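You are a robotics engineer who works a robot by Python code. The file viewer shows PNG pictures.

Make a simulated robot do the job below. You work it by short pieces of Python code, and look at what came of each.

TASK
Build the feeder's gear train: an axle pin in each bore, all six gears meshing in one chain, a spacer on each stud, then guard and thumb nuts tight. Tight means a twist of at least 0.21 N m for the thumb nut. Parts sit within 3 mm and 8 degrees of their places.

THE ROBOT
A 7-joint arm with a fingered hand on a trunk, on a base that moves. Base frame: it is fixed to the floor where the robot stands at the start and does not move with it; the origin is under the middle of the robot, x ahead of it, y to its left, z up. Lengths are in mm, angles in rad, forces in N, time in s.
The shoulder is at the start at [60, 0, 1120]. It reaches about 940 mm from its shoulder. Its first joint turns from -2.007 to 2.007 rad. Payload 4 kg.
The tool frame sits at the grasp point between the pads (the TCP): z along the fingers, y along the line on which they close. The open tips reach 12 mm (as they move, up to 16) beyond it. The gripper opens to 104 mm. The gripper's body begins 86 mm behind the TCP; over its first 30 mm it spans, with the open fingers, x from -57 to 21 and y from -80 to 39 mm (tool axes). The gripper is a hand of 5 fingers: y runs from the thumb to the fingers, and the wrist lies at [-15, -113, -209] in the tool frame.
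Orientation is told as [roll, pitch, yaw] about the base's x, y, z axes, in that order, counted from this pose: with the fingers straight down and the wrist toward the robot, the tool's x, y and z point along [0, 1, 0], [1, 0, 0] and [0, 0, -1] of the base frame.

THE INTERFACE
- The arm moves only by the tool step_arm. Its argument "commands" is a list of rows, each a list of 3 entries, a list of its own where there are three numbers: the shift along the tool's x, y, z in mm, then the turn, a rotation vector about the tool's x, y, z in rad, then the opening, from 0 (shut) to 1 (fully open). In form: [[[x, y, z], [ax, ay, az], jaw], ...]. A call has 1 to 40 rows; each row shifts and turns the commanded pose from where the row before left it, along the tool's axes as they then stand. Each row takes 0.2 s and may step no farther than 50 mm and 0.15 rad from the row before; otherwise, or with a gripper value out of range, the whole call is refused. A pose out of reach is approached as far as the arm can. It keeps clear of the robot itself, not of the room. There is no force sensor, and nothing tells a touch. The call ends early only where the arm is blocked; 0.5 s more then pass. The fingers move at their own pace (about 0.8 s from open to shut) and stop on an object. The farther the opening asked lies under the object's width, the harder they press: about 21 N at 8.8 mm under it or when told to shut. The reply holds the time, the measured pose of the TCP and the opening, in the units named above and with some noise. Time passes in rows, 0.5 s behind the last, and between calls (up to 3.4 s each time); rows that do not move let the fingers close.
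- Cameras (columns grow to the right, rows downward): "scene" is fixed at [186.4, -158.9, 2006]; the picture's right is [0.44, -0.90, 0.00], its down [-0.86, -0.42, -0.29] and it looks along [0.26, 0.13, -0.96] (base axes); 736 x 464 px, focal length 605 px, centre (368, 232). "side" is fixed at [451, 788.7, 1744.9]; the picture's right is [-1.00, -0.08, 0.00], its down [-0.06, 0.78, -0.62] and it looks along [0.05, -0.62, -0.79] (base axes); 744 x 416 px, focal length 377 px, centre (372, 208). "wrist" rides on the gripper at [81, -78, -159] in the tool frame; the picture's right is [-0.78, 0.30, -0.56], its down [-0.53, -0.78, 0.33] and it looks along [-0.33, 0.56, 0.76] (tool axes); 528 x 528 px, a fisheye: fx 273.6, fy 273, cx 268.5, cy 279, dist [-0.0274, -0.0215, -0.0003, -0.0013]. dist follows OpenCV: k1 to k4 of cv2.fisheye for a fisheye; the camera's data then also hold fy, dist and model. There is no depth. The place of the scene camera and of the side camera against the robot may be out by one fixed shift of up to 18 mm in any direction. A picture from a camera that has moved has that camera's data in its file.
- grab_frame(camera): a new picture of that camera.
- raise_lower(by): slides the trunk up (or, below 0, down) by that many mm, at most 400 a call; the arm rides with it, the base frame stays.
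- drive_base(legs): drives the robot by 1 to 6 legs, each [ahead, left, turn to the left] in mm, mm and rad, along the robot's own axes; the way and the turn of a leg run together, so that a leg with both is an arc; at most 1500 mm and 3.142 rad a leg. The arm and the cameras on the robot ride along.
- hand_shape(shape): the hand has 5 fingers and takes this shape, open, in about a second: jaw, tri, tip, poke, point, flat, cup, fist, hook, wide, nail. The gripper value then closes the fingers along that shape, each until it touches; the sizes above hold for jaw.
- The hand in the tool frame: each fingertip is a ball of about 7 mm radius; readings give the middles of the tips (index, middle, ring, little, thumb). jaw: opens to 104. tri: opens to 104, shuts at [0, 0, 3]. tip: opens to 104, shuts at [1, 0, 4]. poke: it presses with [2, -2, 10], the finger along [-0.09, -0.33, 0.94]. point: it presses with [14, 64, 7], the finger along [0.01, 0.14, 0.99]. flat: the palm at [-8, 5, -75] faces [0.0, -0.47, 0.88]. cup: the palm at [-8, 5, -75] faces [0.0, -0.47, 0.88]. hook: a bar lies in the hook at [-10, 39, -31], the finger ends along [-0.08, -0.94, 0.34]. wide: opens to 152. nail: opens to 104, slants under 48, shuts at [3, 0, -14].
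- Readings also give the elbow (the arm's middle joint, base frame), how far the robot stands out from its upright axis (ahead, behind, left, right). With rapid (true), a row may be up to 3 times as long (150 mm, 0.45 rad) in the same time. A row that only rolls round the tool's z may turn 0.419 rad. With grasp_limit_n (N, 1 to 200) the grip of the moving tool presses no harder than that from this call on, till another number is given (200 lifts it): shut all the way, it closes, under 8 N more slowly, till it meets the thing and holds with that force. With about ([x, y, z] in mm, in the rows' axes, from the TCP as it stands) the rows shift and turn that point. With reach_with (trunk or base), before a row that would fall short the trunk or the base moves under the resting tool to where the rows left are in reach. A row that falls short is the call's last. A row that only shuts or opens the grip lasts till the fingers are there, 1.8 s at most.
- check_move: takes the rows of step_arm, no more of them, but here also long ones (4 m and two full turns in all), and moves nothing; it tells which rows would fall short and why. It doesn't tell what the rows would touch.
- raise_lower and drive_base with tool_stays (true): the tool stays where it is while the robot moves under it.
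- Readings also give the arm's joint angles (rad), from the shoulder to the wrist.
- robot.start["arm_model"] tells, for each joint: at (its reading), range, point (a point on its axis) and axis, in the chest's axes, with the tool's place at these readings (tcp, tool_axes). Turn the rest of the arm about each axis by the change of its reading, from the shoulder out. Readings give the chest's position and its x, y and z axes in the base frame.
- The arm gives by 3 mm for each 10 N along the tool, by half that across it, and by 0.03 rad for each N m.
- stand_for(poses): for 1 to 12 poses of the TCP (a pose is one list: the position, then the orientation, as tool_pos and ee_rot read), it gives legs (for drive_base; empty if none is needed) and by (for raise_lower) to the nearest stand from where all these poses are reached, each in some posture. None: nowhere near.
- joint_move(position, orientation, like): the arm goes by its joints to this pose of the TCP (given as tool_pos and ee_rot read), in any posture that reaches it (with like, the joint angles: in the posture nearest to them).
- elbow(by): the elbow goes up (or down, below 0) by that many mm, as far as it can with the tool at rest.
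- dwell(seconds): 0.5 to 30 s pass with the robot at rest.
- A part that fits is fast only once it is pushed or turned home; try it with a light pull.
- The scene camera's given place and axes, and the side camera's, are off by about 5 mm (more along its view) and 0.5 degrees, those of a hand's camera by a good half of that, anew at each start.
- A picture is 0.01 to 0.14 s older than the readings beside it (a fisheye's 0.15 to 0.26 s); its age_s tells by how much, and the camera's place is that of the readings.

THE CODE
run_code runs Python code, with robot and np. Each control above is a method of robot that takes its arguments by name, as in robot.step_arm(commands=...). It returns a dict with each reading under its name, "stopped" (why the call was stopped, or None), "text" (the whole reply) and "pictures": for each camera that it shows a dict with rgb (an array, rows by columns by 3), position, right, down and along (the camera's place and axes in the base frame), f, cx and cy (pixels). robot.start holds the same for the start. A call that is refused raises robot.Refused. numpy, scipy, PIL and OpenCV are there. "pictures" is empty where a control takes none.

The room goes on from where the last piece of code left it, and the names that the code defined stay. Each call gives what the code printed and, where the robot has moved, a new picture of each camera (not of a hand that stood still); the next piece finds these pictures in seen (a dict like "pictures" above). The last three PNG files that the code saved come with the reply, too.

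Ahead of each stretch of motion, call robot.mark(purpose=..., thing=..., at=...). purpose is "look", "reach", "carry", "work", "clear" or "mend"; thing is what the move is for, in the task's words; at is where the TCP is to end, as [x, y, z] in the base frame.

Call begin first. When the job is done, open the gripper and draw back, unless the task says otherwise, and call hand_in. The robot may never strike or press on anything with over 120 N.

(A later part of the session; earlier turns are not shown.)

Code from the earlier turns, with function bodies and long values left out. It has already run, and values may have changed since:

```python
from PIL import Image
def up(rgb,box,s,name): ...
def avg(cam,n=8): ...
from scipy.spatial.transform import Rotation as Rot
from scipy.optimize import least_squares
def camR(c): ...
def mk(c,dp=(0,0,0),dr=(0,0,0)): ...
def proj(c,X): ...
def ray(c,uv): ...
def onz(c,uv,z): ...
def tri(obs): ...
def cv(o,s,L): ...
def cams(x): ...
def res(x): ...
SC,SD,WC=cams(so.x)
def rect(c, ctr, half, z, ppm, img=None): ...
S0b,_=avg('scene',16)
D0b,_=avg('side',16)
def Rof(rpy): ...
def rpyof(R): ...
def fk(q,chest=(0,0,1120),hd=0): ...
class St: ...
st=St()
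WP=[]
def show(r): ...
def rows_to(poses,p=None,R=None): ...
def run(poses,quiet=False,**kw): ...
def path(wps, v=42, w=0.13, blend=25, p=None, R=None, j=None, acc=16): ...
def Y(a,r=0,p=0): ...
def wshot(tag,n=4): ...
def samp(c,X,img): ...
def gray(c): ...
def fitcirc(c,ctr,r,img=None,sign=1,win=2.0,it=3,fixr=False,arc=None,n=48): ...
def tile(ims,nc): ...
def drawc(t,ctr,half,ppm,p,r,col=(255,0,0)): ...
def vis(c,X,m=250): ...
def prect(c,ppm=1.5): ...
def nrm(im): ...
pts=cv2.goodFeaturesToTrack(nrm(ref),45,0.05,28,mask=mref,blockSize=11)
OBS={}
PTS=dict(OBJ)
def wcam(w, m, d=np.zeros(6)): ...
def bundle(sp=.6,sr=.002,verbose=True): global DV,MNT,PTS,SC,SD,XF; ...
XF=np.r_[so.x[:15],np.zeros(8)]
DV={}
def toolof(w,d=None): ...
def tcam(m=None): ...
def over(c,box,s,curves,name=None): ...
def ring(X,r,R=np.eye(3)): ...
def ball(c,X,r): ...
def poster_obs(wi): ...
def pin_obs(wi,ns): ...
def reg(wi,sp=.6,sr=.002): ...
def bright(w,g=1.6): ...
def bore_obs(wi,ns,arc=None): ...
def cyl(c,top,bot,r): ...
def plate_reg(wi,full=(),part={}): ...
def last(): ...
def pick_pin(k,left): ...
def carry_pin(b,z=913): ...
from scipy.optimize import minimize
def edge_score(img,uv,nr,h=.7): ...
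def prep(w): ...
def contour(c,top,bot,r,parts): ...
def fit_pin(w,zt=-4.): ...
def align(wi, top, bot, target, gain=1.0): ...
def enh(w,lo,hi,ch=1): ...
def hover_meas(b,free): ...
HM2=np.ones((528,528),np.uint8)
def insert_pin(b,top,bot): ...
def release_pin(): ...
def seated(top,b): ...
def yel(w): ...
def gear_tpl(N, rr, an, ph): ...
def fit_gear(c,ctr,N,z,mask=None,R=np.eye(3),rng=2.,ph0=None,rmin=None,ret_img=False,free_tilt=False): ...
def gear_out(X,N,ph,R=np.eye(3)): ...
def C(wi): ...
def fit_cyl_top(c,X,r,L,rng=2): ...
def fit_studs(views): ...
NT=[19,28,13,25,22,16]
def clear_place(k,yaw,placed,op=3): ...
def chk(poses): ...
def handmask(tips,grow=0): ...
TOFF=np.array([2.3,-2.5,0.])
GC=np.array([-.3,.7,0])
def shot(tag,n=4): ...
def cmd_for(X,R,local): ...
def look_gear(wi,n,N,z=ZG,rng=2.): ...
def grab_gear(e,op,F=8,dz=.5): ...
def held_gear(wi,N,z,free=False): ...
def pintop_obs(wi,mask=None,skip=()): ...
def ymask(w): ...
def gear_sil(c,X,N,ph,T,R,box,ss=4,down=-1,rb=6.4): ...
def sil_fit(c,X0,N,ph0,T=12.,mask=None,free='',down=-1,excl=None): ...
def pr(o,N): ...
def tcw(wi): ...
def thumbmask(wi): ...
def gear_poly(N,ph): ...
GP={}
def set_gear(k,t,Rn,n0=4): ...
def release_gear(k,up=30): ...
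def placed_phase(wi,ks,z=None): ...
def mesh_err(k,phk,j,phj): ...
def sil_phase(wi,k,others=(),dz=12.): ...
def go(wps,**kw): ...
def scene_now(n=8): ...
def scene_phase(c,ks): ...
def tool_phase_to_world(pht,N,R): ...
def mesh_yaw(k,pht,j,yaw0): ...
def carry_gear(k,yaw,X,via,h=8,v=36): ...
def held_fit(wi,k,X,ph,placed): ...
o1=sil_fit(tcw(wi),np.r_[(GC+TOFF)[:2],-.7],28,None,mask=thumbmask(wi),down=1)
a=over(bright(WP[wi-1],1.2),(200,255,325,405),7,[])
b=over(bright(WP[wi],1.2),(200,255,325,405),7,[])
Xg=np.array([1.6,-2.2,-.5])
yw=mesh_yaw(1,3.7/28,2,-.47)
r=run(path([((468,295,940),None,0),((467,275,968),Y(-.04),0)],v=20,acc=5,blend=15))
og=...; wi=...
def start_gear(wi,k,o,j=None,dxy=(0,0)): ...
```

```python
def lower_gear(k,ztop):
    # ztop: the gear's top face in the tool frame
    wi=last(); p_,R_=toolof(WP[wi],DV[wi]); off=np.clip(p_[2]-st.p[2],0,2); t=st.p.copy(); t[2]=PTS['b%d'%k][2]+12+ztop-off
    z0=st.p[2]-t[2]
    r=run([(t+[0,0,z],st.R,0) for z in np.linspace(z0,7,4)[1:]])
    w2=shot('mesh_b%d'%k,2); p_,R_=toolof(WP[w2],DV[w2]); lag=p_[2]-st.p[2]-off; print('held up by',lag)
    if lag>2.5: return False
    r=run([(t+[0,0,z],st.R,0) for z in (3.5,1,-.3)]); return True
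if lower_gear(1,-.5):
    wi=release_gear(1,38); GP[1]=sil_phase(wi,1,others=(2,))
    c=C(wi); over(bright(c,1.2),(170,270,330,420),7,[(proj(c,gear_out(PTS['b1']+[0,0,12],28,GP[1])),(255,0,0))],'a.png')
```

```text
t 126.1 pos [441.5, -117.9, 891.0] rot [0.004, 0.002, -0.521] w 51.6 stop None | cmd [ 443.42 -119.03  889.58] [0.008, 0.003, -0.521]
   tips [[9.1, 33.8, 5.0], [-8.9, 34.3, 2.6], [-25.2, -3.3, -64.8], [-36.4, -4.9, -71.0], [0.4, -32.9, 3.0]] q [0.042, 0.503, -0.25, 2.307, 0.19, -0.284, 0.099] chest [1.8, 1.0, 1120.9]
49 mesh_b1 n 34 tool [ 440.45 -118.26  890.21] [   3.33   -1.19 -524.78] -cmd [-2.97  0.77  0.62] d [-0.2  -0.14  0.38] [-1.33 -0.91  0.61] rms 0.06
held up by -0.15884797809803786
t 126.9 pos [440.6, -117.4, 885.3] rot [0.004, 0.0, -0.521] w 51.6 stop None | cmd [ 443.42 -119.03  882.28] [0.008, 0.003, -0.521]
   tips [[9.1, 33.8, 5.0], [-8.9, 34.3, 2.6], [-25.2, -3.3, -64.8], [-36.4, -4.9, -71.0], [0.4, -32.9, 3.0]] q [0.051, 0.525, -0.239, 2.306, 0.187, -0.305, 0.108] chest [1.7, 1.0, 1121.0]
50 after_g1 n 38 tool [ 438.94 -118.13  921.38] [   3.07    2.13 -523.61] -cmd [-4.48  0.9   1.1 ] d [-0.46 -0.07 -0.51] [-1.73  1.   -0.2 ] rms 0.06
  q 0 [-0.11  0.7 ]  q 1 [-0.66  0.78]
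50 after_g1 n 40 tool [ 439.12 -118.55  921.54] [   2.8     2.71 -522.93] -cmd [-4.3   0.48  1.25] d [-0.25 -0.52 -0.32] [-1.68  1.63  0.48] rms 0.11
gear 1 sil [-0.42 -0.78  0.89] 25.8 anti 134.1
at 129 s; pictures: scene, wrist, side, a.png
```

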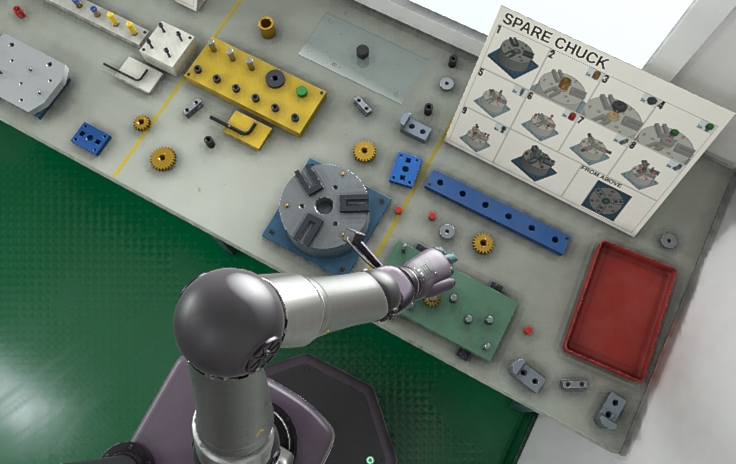

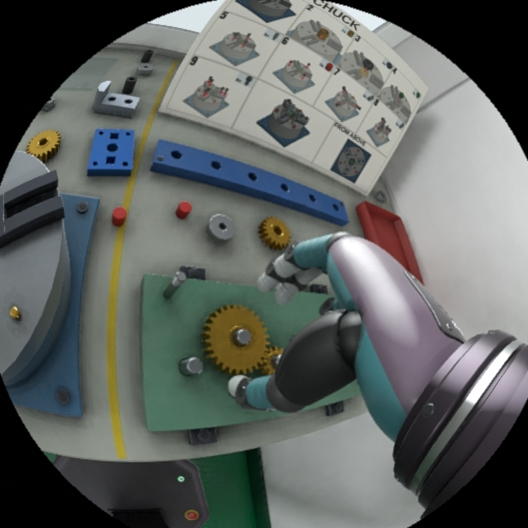

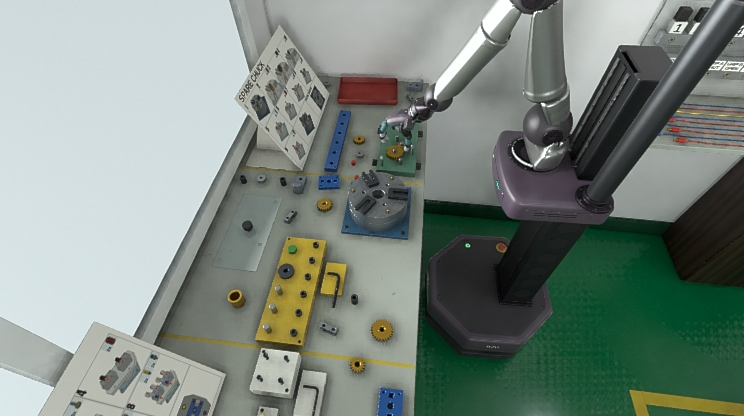

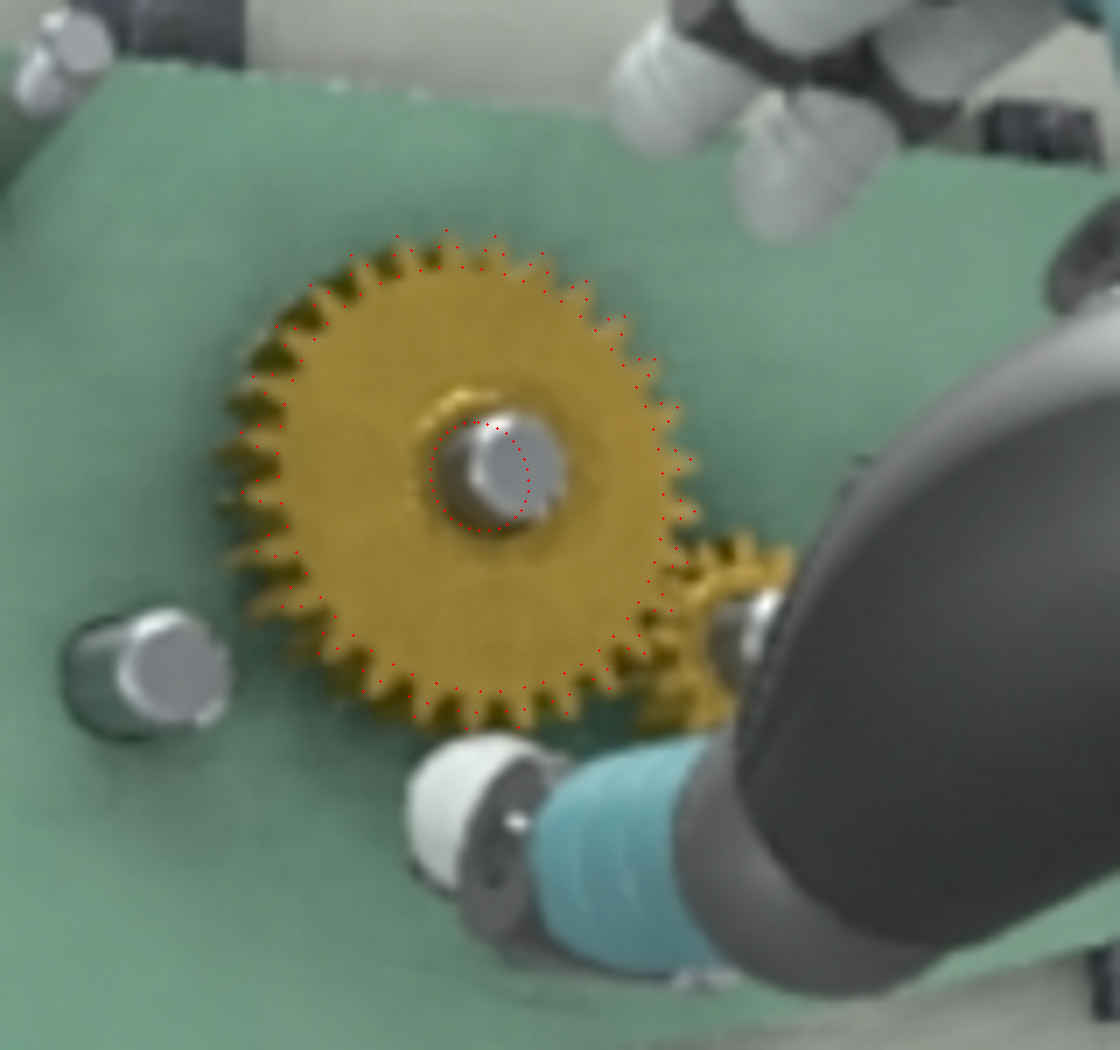

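```python
def pick_yaw(k,ph_world,j,place_yaw,near):
    # a pick yaw near 'near' from which the gear meshes at place_yaw
    e=mesh_err(k,ph_world+(place_yaw-near),j,GP[j]); return near-e/NT[k]
def reach_gear(n,k,yaw,via):
    N=NT[k]; Rg=Y(yaw); g=cmd_for(PTS[n],Rg,GC); op=(2*N+4+14)/104
    robot.mark(purpose='reach',thing='gear (%d teeth)'%N,at=[float(x) for x in g])
    go([(a,Rg if b is None else b,op if c is None else c) for a,b,c in via]+[(g+[0,0,55],Rg,op),(g+[0,0,28],Rg,op)],blend=18,acc=13)
    wi=shot('hov_g%d'%N); X,ph,a=look_gear(wi,n,N,rng=3); Image.fromarray(a).save('a.png')
    o=sil_fit(C(wi),X,N,ph,mask=thumbmask(wi));pr(o,N)
    p_,R_=toolof(WP[wi],DV[wi]); e=X-(p_+R_@(GC+TOFF)); print(e); return e,ph
def take_gear(k,e,F=12,R=None):
    N=NT[k]; op=(2*N+4+8)/104; t=st.p+e; t[2]=859.6; R=st.R if R is None else R
    ps=path([(t+[0,0,14],R,op),(t+[0,0,4],R,op)],v=10,acc=6,blend=4)+[(t+[0,0,1],R,op),(t,R,op-.04),(t,R,0),(t,R,0)]
    run(ps,grasp_limit_n=F)
    wi=shot('grip_g%d'%N); o1=sil_fit(tcw(wi),np.r_[(GC+TOFF)[:2],-.6],N,None,mask=thumbmask(wi),down=1);pr(o1,N)
    B=PTS['b%d'%k]; robot.mark(purpose='carry',thing='gear (%d teeth)'%N,at=[float(B[0]),float(B[1]),884.])
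    run(path([(st.p+[0,0,24],None,0)],v=8,acc=4))
    wi=shot('lift_g%d'%N)
    for fr in ('t','z',''):
        o=sil_fit(tcw(wi),o1['X'],N,o1['ph'],mask=thumbmask(wi),down=1,free=fr);pr(o,N)
    a=over(bright(WP[wi-1],1.2),(205,270,320,395),6,[]); b=over(bright(WP[wi],1.2),(205,270,320,395),6,[]); Image.fromarray(np.hstack([a,b])).save('b.png')
    return o
print(mesh_err(1,GP[1],2,GP[2]))
yp=pick_yaw(0,4.0/19,1,.68,.2); print(yp)
chk([(np.array([565,-195,930.]),Y(yp),.4),(np.array([565,-195,861.]),Y(yp),.4),(np.array([565,-195,945.]),Y(yp),.4),(np.array([424,-76,945.]),Y(.68),.4),(np.array([424,-76,883.]),Y(.68),.4)])
e,ph=reach_gear('gM1',0,yp,[(st.p+[14,-6,16],Y(-.42),.6)])
```

```text
-0.34356235131621204
0.23920384413799364
every row is in reach
fingertips at the last pose, as now bent (base frame): [[446.0, -43.0, 880.0], [457.0, -57.0, 880.0], [431.0, -99.0, 939.0], [437.0, -108.0, 946.0], [390.0, -100.0, 881.0]]
t 132.2 pos [567.1, -193.6, 891.5] rot [0.0, 0.003, 0.243] w 56.2 stop None | cmd [ 569.42 -195.62  889.1 ] [0.0, 0.0, 0.239]
   tips [[9.7, 34.8, 3.7], [-9.1, 34.7, 3.8], [-25.6, -6.8, -55.6], [-36.9, -7.7, -61.8], [-0.4, -36.0, 3.0]] q [1.131, 0.983, 0.853, 1.693, -0.62, 0.286, -0.396] chest [1.2, -1.2, 1119.4]
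51 hov_g19 n 39 tool [ 567.85 -194.18  889.5 ] [ -0.14   4.81 243.51] -cmd [-1.57  1.44  0.4 ] d [ 1.06 -0.07 -0.74] [0.35 0.28 3.07] rms 0.05
gM1 [ 564.18 -193.76  862.4 ] phase 4.0 score 0.898
X [ 564.4  -194.08  862.4 ] ph 3.98 T 12.0 tilt [0. 0.] rms 0.104
[ -1.44  -1.09 -27.11]
at 132 s; pictures: scene, wrist, side, a.png
```

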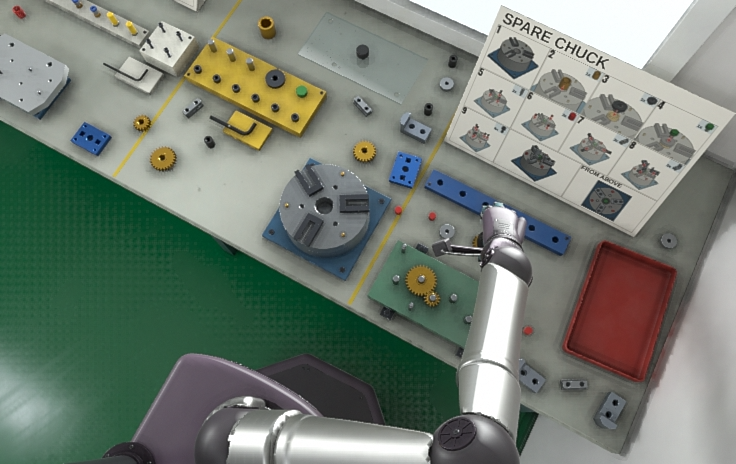

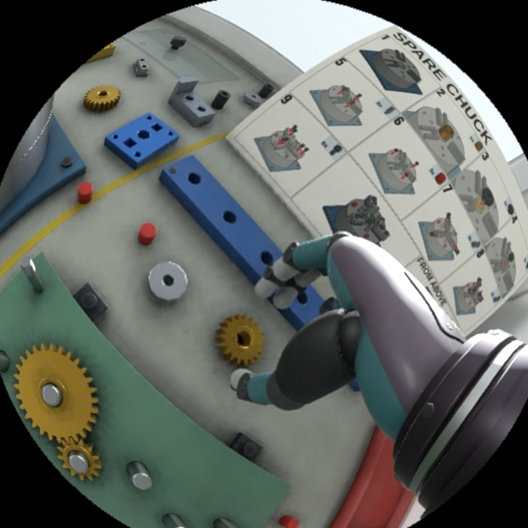

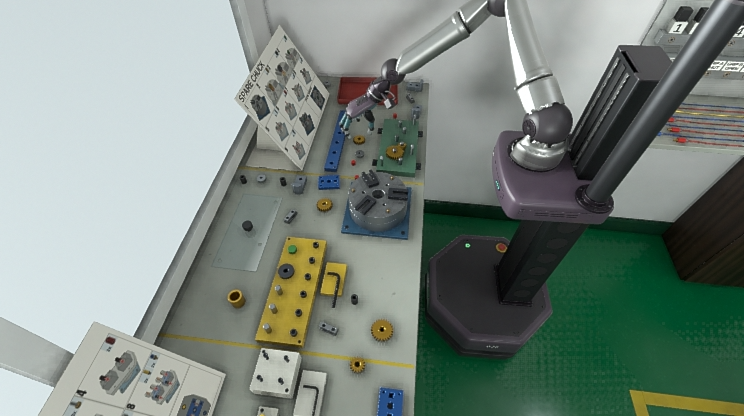

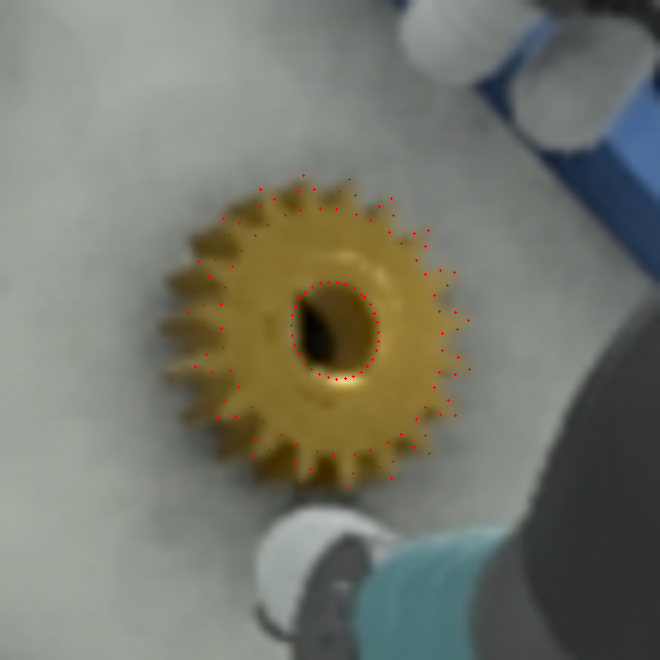

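```python
print(scene_phase(scene_now(),[1,2])); GP[1]=sil_phase(51,1,others=(2,)); GP[2]=sil_phase(51,2,others=(1,)); print(mesh_err(1,GP[1],2,GP[2]))
o=take_gear(0,e)
Xg=o['X']; yw=mesh_yaw(0,o['ph'],1,.68); print(yw)
if st.last['gripper_width']>31 and o['rms']<.1:
    wi=carry_gear(0,yw,Xg,[(st.p+[-8,6,45],None,0),((470,-115,948),Y(yw-.1),0)],v=28)
    og=held_fit(wi,0,Xg,o['ph'],[1,2])
```

```text
scene gear 1 [ 3.46  0.98 -0.25  0.25]
scene gear 2 [3.64 4.77 0.   0.  ]
{1: np.float64(0.034822683516254914), 2: np.float64(0.36710341840683347)}
gear 1 sil [-1.46  0.43  1.12] 126.1 anti 457.6
gear 2 sil [-1.37 -0.47  4.58] 29.9 anti 120.3
-0.6565702867788197
t 135.0 pos [564.1, -194.6, 861.2] rot [-0.001, 0.0, 0.24] w 35.9 stop None | cmd [ 567.98 -196.7   859.6 ] [0.0, 0.0, 0.239]
   tips [[8.0, 25.3, 3.8], [-8.6, 26.1, 4.3], [-25.1, -6.6, -64.1], [-36.3, -7.2, -69.4], [0.3, -23.2, 2.9]] q [1.108, 1.031, 0.805, 1.688, -0.637, 0.23, -0.401] chest [1.1, -1.1, 1119.5]
52 grip_g19 n 39 tool [ 566.98 -194.42  861.15] [ -0.2    0.35 242.99] -cmd [-1.    2.28  1.55] d [-0.17  0.47 -0.24] [ 1.03 -0.07  1.44] rms 0.05
X [-0.31 -1.08 -0.6 ] ph 0.06 T 12.0 tilt [0. 0.] rms 0.094
t 136.5 pos [565.7, -194.6, 885.0] rot [-0.001, 0.002, 0.242] w 33.6 stop None | cmd [ 567.98 -196.7   883.6 ] [0.0, 0.0, 0.239]
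   tips [[8.9, 23.7, 4.0], [-8.7, 26.4, 3.3], [-25.4, -4.6, -65.3], [-36.6, -6.4, -71.6], [0.3, -23.2, 2.9]] q [1.129, 0.99, 0.841, 1.695, -0.616, 0.274, -0.403] chest [1.2, -1.2, 1119.4]
53 lift_g19 n 40 tool [ 566.31 -194.22  883.03] [ -0.52   3.42 243.72] -cmd [-1.67  2.48 -0.57] d [ 0.38  0.07 -0.75] [1.45 1.39 0.48] rms 0.04
X [ 0.02 -1.59 -0.6 ] ph 6.25 T 12.0 tilt [ 0.5 -0.1] rms 0.048
X [-0.1  -1.5  -0.34] ph 6.19 T 12.0 tilt [0. 0.] rms 0.049
X [ 0.   -1.63 -0.6 ] ph 6.21 T 12.0 tilt [0. 0.] rms 0.049
0.7181620042978528
t 139.3 pos [419.8, -71.4, 912.9] rot [0.005, 0.001, 0.721] w 33.5 stop None | cmd [422.96 -73.81 911.96] [0.0, 0.0, 0.718]
   tips [[8.9, 23.7, 4.0], [-8.7, 26.4, 3.3], [-25.2, -4.5, -65.6], [-36.6, -6.4, -71.6], [0.9, -23.4, 2.9]] q [1.468, 0.927, 1.182, 2.175, -0.656, 0.356, -0.703] chest [0.3, -0.3, 1118.7]
54 hov_b0 unregistered; tool [420.47 -72.16 912.16] [  1.67   2.69 721.64] -cmd [-2.49  1.65  0.19]
  q 2 [-1.5 -3.7]  q 3 [-0.78 -4.39]  q 4 [-0.79 -4.14]  q 5 [-0.25 -4.5 ]
54 hov_b0 n 4 tool [421.6  -68.72 912.13] [  4.45  -1.32 722.26] -cmd [-1.36  5.09  0.17] d [ 0.94  2.62 -0.11] [ 4.74 -1.17  0.62] rms 0.29
X [ 0.05 -1.72 -0.6 ] ph 0.1 T 12.0 tilt [-1.3  0.6] rms 0.065
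X [-0.53 -0.83  0.76] ph 0.21 T 12.0 tilt [0. 0.] rms 0.061
X [ 0.08 -1.55 -0.6 ] ph 0.2 T 12.0 tilt [0. 0.] rms 0.064
err [ -1.64  -4.44 -28.87]
at 139 s; pictures: scene, wrist, side, b.png, a.png
```

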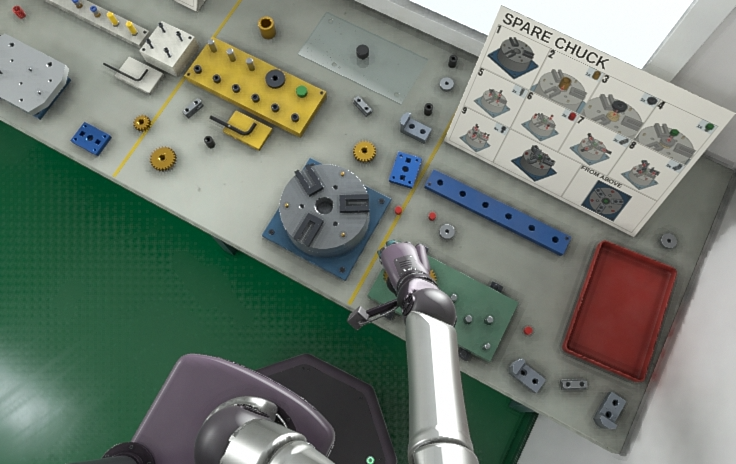

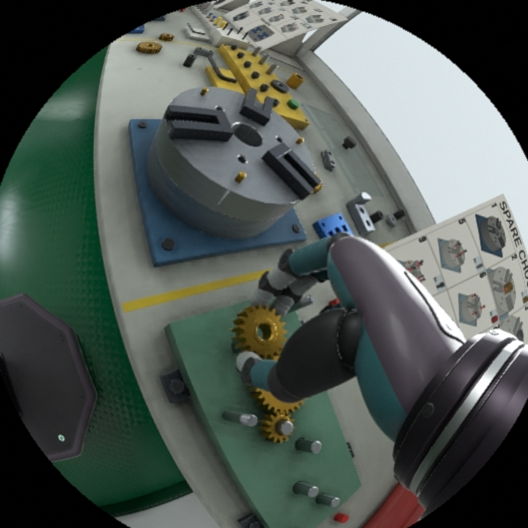

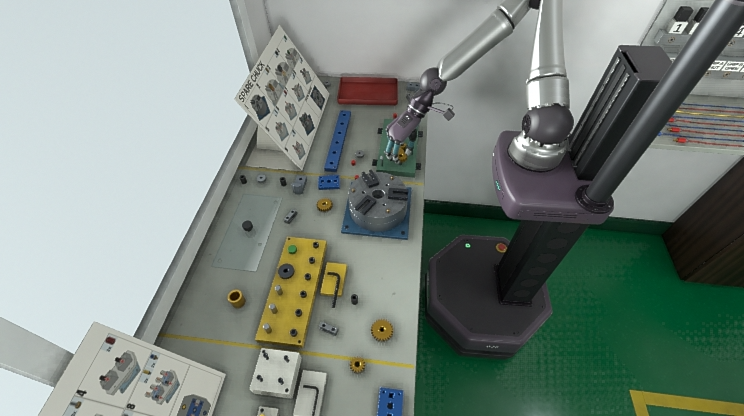

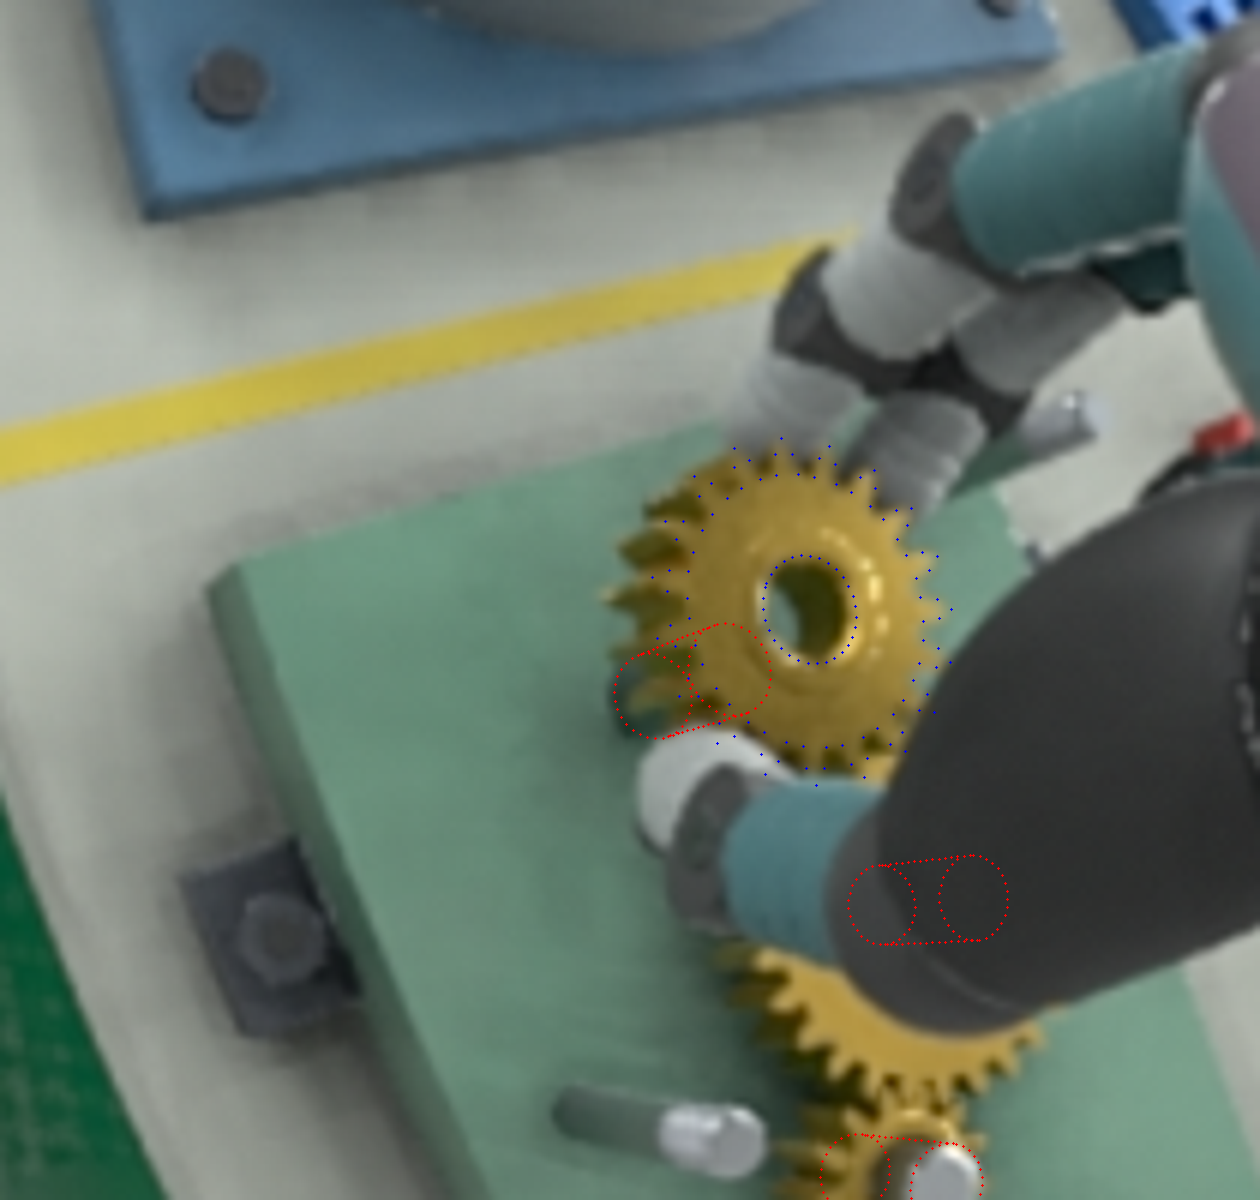

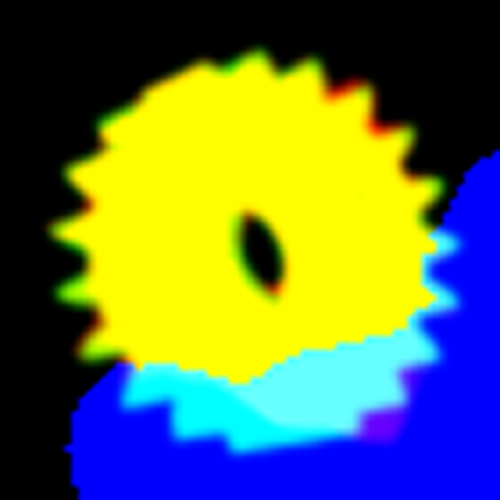

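```python
from scipy.sparse import lil_matrix
for n,xy in dict(s0=(477.9,-61.4),s1=(382.7,-120.6),s2=(375.6,-274.2)).items(): PTS['m'+n]=np.r_[xy,892.]
def stud_obs(wi,rng=2,names=('s0','s1','s2'),lo=872.,hi=911.5,verbose=False):
    c=C(wi); img=prep(c); m=WP[wi].get('mask',HM2)
    for n in names:
        X=PTS['m'+n]; top=np.r_[X[:2],hi];bot=np.r_[X[:2],lo]
        if not(vis(c,top,228) and vis(c,bot,228)): continue
        u=proj(c,np.vstack([ring(top,5),ring(bot,5)])).astype(int)
        if (u<1).any() or (u>526).any() or not m[u[:,1],u[:,0]].all(): continue
        def f(x):
            d=np.r_[x,0]; return -edge_score(img,*contour(c,top+d,bot+d,3.95,[('s+',.05,.95,12),('s-',.05,.95,12),('b',20,160,8),('t',-160,-20,8)])).mean()
        g=[(f([a,b]),a,b) for a in np.arange(-rng,rng+.1,.5) for b in np.arange(-rng,rng+.1,.5)]; x0=np.array(min(g)[1:])
        s=minimize(f,x0,method='Nelder-Mead',options=dict(xatol=.02,fatol=1e-3,initial_simplex=x0+np.array([[0,0],[.3,0],[0,.3]])))
        OBS[wi,'m'+n]=(proj(c,X+np.r_[s.x,0]),.4)
        if verbose: print('  ',n,s.x,end='')
def bundle2(V,sp=.7,sr=.0016):
    global MNT,SC,SD,XF
    keys=[k for k in OBS if isinstance(k[0],str) or k[0] in V]
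    keys=[k for k in keys if not(k[1] in('s0','s1','s2')) and not (k[1][0]=='t' and int(k[1][1:])%2)]
    from collections import Counter
    cnt=Counter(k[1] for k in keys); keys=[k for k in keys if cnt[k[1]]>1]
    N=sorted({k[1] for k in keys}); idx={n:i for i,n in enumerate(N)}
    grp={v:([idx[k[1]] for k in keys if k[0]==v],np.array([OBS[k][0] for k in keys if k[0]==v]).reshape(-1,2),np.array([OBS[k][1] for k in keys if k[0]==v])) for v in list(V)+['sc','sd']}
    o=23+6*len(V); G=lambda p:[idx[n] for n in N if n.startswith(p) and n[len(p):].isdigit()]
    bi,pi,qi,mi=G('b'),G('p'),G('q'),G('ms'); qb=[idx['b'+N[i][1:]] for i in qi]
    def cam(x,v):
        if v=='sc': return mk(S0b,x[0:3]+x[3:6],x[6:9])
        if v=='sd': return mk(D0b,x[0:3]+x[9:12],x[12:15])
        i=V.index(v); return wcam(WP[v],x[15:23],x[23+6*i:29+6*i])
    def rv(x,v):
        ii,uv,s=grp[v]; return ((proj(cam(x,v),x[o:].reshape(-1,3)[ii])-uv)/s[:,None]).ravel()
    def pri(x):
        X=x[o:].reshape(-1,3)
        return np.concatenate([x[0:3]/9,x[3:6]/4,x[6:9]/.006,x[9:12]/4,x[12:15]/.006,x[15:18]/3,x[18:21]/.004,x[21:23]/.4,(x[23:o].reshape(-1,6)/[sp,sp,sp,sr,sr,sr]).ravel(),(X[bi,2]-X[bi,2].mean())/.03,(X[pi,2]-X[pi,2].mean())/.1,(X[mi,2]-X[bi,2].mean()-20.1)/.1,((X[qi]-X[qb]-[0,0,21.2])/[.3,.3,.2]).ravel()])
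    x=np.r_[XF,np.concatenate([DV.get(v,np.zeros(6)) for v in V]),np.array([PTS[n] for n in N]).ravel()]
    Jp=np.array([pri(e)-pri(0*e) for e in np.eye(len(x))]).T
    for it in range(7):
        H=Jp.T@Jp; g=Jp.T@pri(x); cost=0
        for v in grp:
            if not grp[v][0]: continue
            r0=rv(x,v); cols=list(range(15)) if isinstance(v,str) else list(range(15,23))+list(range(23+6*V.index(v),29+6*V.index(v)))
            J=np.zeros((len(r0),len(x)))
            for j in cols: y=x.copy();y[j]+=1e-5;J[:,j]=(rv(y,v)-r0)/1e-5
            for a in range(3):
                y=x.copy();y[o+a::3]+=1e-4;d=((rv(y,v)-r0)/1e-4).reshape(-1,2)
                for m_,i in enumerate(grp[v][0]): J[2*m_:2*m_+2,o+3*i+a]=d[m_]
            w=1/np.sqrt(1+(r0/1.5)**2); H+=(J*w[:,None]).T@J; g+=(J*w[:,None]).T@r0; cost+=(w*r0**2).sum()
        x=x-np.linalg.solve(H+1e-6*np.eye(len(x)),g)
    print('cost',cost,'mount',x[15:18],x[18:21]*1000,x[21:23],'sd',np.sqrt(np.diag(np.linalg.inv(H))[15:18]))
    XF=x[:23];MNT=x[15:23];SC,SD=cam(x,'sc'),cam(x,'sd')
    for i,v in enumerate(V): DV[v]=x[23+6*i:29+6*i]
    for n in N: PTS[n]=x[o:].reshape(-1,3)[idx[n]]
    return N
print(poster_obs(54)); pintop_obs(54,skip=(0,)); reg(54,sp=2)
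for wi in (51,52,53): pintop_obs(wi)
for wi in (24,27,30,32): pintop_obs(wi,skip=range({24:3,27:4,30:5,32:6}[wi],6))
V=[0,1,2,3,4,8,9,13,14,19,20,21,24,27,29,30,32,33,34,35,37,41,42,47,48,49,50,51,52,53,54]
for wi in V: stud_obs(wi)
old=dict(PTS); cam_old=tcam()['position'].copy()
done=bundle2(V)
dcam=tcam()['position']-cam_old; print('camera moved in tool frame',dcam)
for n in ['b0','b1','b2','b3','b4','b5','q0','q1','q2','q3','q4','q5','ms0','ms1','ms2','gM1','gM2','gL2','gS2','sp0','sp1','sp2','n0','n1','n2','knob']: print(n,PTS[n],PTS[n]-old[n])
for v in V: print(v,WP[v]['tag'],DV[v][:3],DV[v][3:]*1000,toolof(WP[v],DV[v])[0]-WP[v]['cmd'][0])
```

```text
14
  q 2 [-0.55 -0.  ]  q 3 [ 0.07 -0.47]  q 4 [0.04 0.1 ]  q 5 [0.44 0.06]
54 hov_b0 n 18 tool [421.5  -68.26 912.16] [  3.95   1.82 721.89] -cmd [-1.45  5.55  0.2 ] d [1.17 3.51 0.12] [2.28 0.84 0.24] rms 0.16
  q 1 [-0.86 -0.14]  q 3 [-0.08 -1.1 ]

  q 1 [-0.74 -0.24]  q 3 [ 0.17 -1.1 ]
  q 0 [-0.41 -0.37]  q 1 [-0.03 -0.19]  q 2 [-0.31 -0.52]
  q 0 [-0.32 -0.34]  q 1 [0.05 0.04]  q 2 [-0.33 -0.61]  q 3 [ 0.5  -0.41]
  q 0 [-0.33  0.16]  q 1 [-0.19  0.3 ]  q 2 [-0.23 -0.09]  q 3 [ 0.23 -0.02]  q 4 [0.17 0.07]
  q 0 [-0.43 -0.37]  q 1 [-0.02 -0.18]  q 2 [-0.24 -1.  ]  q 3 [ 0.48 -1.  ]  q 4 [ 0.28 -0.9 ]
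cost 193.16343073915687 mount [ 2.76 -1.68  2.05] [ 2.35 -1.12  1.15] [0.59 0.66] sd [1.65 1.08 2.22]
camera moved in tool frame [-1.59  2.91 -0.36]
b0 [421.84 -75.75 872.58] [ 3.12 -1.67  0.72]
b1 [ 442.54 -118.38  872.59] [ 3.26 -1.66  0.73]
b2 [ 419.19 -152.21  872.59] [ 3.16 -1.85  0.72]
b3 [ 436.86 -186.07  872.59] [ 3.38 -1.81  0.72]
b4 [ 412.97 -226.6   872.59] [ 3.44 -1.83  0.72]
b5 [ 428.31 -261.7   872.6 ] [ 3.6  -1.84  0.73]
q0 [421.8  -75.31 893.53] [ 2.83 -1.72  0.47]
q1 [ 442.57 -118.47  893.91] [ 2.89 -1.65  0.85]
q2 [ 419.3  -152.35  893.63] [ 2.97 -2.09  0.56]
q3 [ 437.11 -186.41  893.8 ] [ 3.62 -2.15  0.74]
q4 [ 413.06 -226.69  893.81] [ 3.53 -1.92  0.74]
q5 [ 424.71 -259.86  893.07] [0. 0. 0.]
ms0 [480.42 -63.05 892.73] [ 2.52 -1.65  0.73]
ms1 [ 385.92 -122.55  892.72] [ 3.22 -1.95  0.72]
ms2 [ 379.71 -275.91  892.7 ] [ 4.11 -1.71  0.7 ]
gM1 [ 567.55 -194.74  863.29] [ 3.35 -1.44  0.89]
gM2 [641.33 100.52 863.62] [ 2.43 -1.88  1.22]
gL2 [445.11 468.14 859.82] [ 2.61 -1.16 -2.58]
gS2 [494.15 552.11 860.01] [ 2.85 -0.49 -2.39]
sp0 [784.66  23.2  875.51] [ 2.57 -1.14  1.45]
sp1 [911.76  24.89 875.05] [ 2.65 -0.95  1.31]
sp2 [517.77 398.26 873.5 ] [ 2.32 -1.82 -0.34]
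n0 [ 558.02 -121.57  865.89] [ 3.13 -1.55  0.97]
n1 [857.24  14.12 864.55] [ 2.71 -1.06  1.25]
n2 [ 730.64 -514.83  866.82] [ 3.63 -0.93  1.86]
knob [843.38 206.39 878.45] [ 2.31 -1.15  1.18]
0 start [-1.27 -0.32  0.31] [-1.12  1.29 -0.56] [-1.52 -0.34  0.8 ]
1 way1 [ 0.48 -0.74  0.43] [ 0.25  0.14 -1.31] [-1.   -0.69  0.92]
2 way2 [ 0.27 -0.27 -0.25] [ 0.33  0.42 -0.65] [-1.49  0.18  0.51]
3 hov_p5 [-0.54 -0.13  1.1 ] [ 0.6  -0.14 -0.8 ] [-1.76  0.53 -0.03]
4 pre_p5 [-0.04 -0.07  0.2 ] [-0.06  0.61 -0.12] [-1.46  0.13  0.14]
8 lift_p5 [-0.15  0.8  -1.37] [ 0.19  0.71 -0.24] [-1.36 -0.12 -0.51]
9 hov_b0 [ 0.29 -1.06  0.44] [-1.37 -1.37 -1.32] [-2.26  0.23  0.43]
13 pre_p4 [-0.1   0.17  0.79] [ 0.02 -0.19  0.12] [-1.6   0.42  1.66]
14 hov_b1 [ 0.08 -0.25 -0.69] [0.56 2.2  1.48] [-1.38 -0.05  1.63]
19 after_b1 [-0.39 -0.05 -0.48] [0.06 0.25 0.11] [-1.96  0.02  0.35]
20 pre_p3 [-0.19 -0.16 -0.12] [-0.56  0.07  0.53] [-2.11  0.    0.94]
21 hov_b2 [0.91 1.14 0.19] [1.61 0.63 0.92] [-2.42 -0.23  1.95]
24 hov_b3 [0.56 0.62 0.03] [-0.49 -0.6  -0.39] [-2.65  0.43  1.69]
27 hov_b4 [-0.42  0.11  0.19] [-0.2   0.27 -1.85] [-3.   -0.15  1.64]
29 pre_p0 [-0.53  0.97 -0.33] [ 0.89  0.39 -0.36] [-2.05  0.72  0.45]
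30 hov_b5 [ 0.06 -0.44 -0.04] [ 0.15 -0.45  0.49] [-3.36 -0.65  1.89]
32 pins_done [-0.68  1.53 -0.12] [-1.1  -1.4   0.96] [-3.34 -0.48  0.54]
33 hov_g13 [ 0.27 -0.56 -0.55] [ 0.1   1.03 -0.93] [-3.24 -0.14  0.8 ]
34 grip_g13 [0.21 0.33 0.38] [ 0.48 -0.64  0.11] [-2.6   0.78  1.19]
35 hov_b2 [-0.25  0.22 -0.46] [ 1.06  1.08 -0.86] [-4.2   0.64  2.11]
37 after_g2 [-0.33  0.13 -0.37] [-0.12  1.23  0.75] [-4.17  1.28  0.89]
41 hov_b1 [-0.05 -0.65  0.73] [-1.33 -1.78  0.42] [-2.83  0.75  2.35]
42 hov2_g28 [ 0.03 -0.22  0.44] [-0.01 -1.33 -0.7 ] [-2.68  1.64  0.74]
47 hov_b1 [0.07 0.3  0.36] [-0.73 -0.79  0.31] [-1.81  0.85  3.06]
48 on_b1 [ 0.9  -1.16  0.64] [-0.15 -1.14  1.64] [-2.52  1.24  0.71]
49 mesh_b1 [-0.27  0.17  0.62] [-0.08 -0.87  2.04] [-2.89  1.32  0.72]
50 after_g1 [ 0.08  0.26 -0.39] [-0.3   0.92  0.36] [-3.86  1.47  1.06]
51 hov_g19 [ 0.73 -0.58 -1.11] [-1.   -1.28  1.39] [-1.75  0.55  0.26]
52 grip_g19 [-0.43 -0.06  0.11] [ 0.03  0.29 -0.21] [-1.42  1.43  1.93]
53 lift_g19 [ 0.11 -0.34 -0.75] [ 0.32  0.82 -1.52] [-1.97  1.7  -0.45]
54 hov_b0 [0.62 0.26 0.11] [0.46 0.25 0.32] [-1.91  2.02  0.27]
at 139 s; pictures: none, as the robot has not moved
```

```python
for i in range(1,len(pts),2):
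    n='t%d'%i; ob=[(C(v),OBS[v,n][0]) for v in V if (v,n) in OBS]; X0=tri(ob)
    PTS[n]=least_squares(lambda X:np.concatenate([proj(c,X)-u for c,u in ob]),X0,loss='soft_l1',f_scale=.3).x
PTS['q5']=PTS['b5']+[0,0,21.2]
mo=np.array([.46,-.15,.18,-.74e-3,-.91e-3,2.29e-3,.64,.5]); co=tcam(mo); cn=tcam()
P_=TOFF+[0,0,3]; TOFFn=cn['position']+ray(cn,proj(co,P_))*np.linalg.norm(P_-co['position'])-[0,0,3]; print(TOFFn)
TOFF=TOFFn; ZG=863.2; ZP=872.6; COFF=np.array([-2.5,1.,1.1])
for n in ('gL2','gS2','gM2'): PTS[n][2]=ZG
PTS['gL2'][:2]=(444.8,467.6);PTS['gS2'][:2]=(493.6,550.9)
def plate_reg(wi,skip=(),studs=('s0','s1','s2')):
    pintop_obs(wi,skip=skip); stud_obs(wi,names=studs,lo=872.7,hi=912.2,verbose=True); print(); return reg(wi,sp=.8)
wi=54; og=held_fit(wi,0,np.r_[(GC+TOFF)[:2]+[-1.5,0],-1.2],o['ph'],[1,2])
GP[1]=1.0/28
t,Rn=start_gear(wi,0,og,1,(0,.2))
```

```text
[ 1.01  1.04 -0.51]
X [-1.15  1.86 -1.2 ] ph 0.11 T 12.0 tilt [-1.2 -0.4] rms 0.063
X [-1.85  2.74  0.3 ] ph 0.18 T 12.0 tilt [0. 0.] rms 0.062
X [-1.19  1.96 -1.2 ] ph 0.19 T 12.0 tilt [0. 0.] rms 0.065
err [ -1.43  -4.36 -28.85]
mesh err (rad of a tooth period 6.28) 0.4393498327571841
t 140.4 pos [418.2, -77.0, 899.8] rot [-0.003, -0.005, 0.745] w 33.5 stop None | cmd [421.5  -78.02 899.11] [-0.002, -0.003, 0.741]
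   tips [[8.9, 23.7, 4.0], [-8.7, 26.4, 3.3], [-25.2, -4.5, -65.6], [-36.6, -6.4, -71.6], [0.9, -23.4, 2.9]] q [1.464, 0.969, 1.152, 2.166, -0.682, 0.349, -0.742] chest [0.4, -0.4, 1118.7]
55 on_b0 n 13 tool [419.91 -77.07 900.2 ] [ -3.91  -5.87 746.64] -cmd [-1.59  0.95  1.09] d [0.34 0.43 0.32] [ 0.19 -2.02  3.13] rms 0.06
  q 2 [-0.16 -0.52]  q 3 [-0.4  -0.26]  q 4 [-0.1  -0.13]  q 5 [0.3  0.08]
55 on_b0 n 17 tool [420.03 -76.67 900.35] [ -3.69  -5.53 745.57] -cmd [-1.47  1.35  1.24] d [0.53 0.96 0.51] [ 0.12 -1.62  2.07] rms 0.11
at 140 s; pictures: scene, wrist, side, b.png, a.png
```

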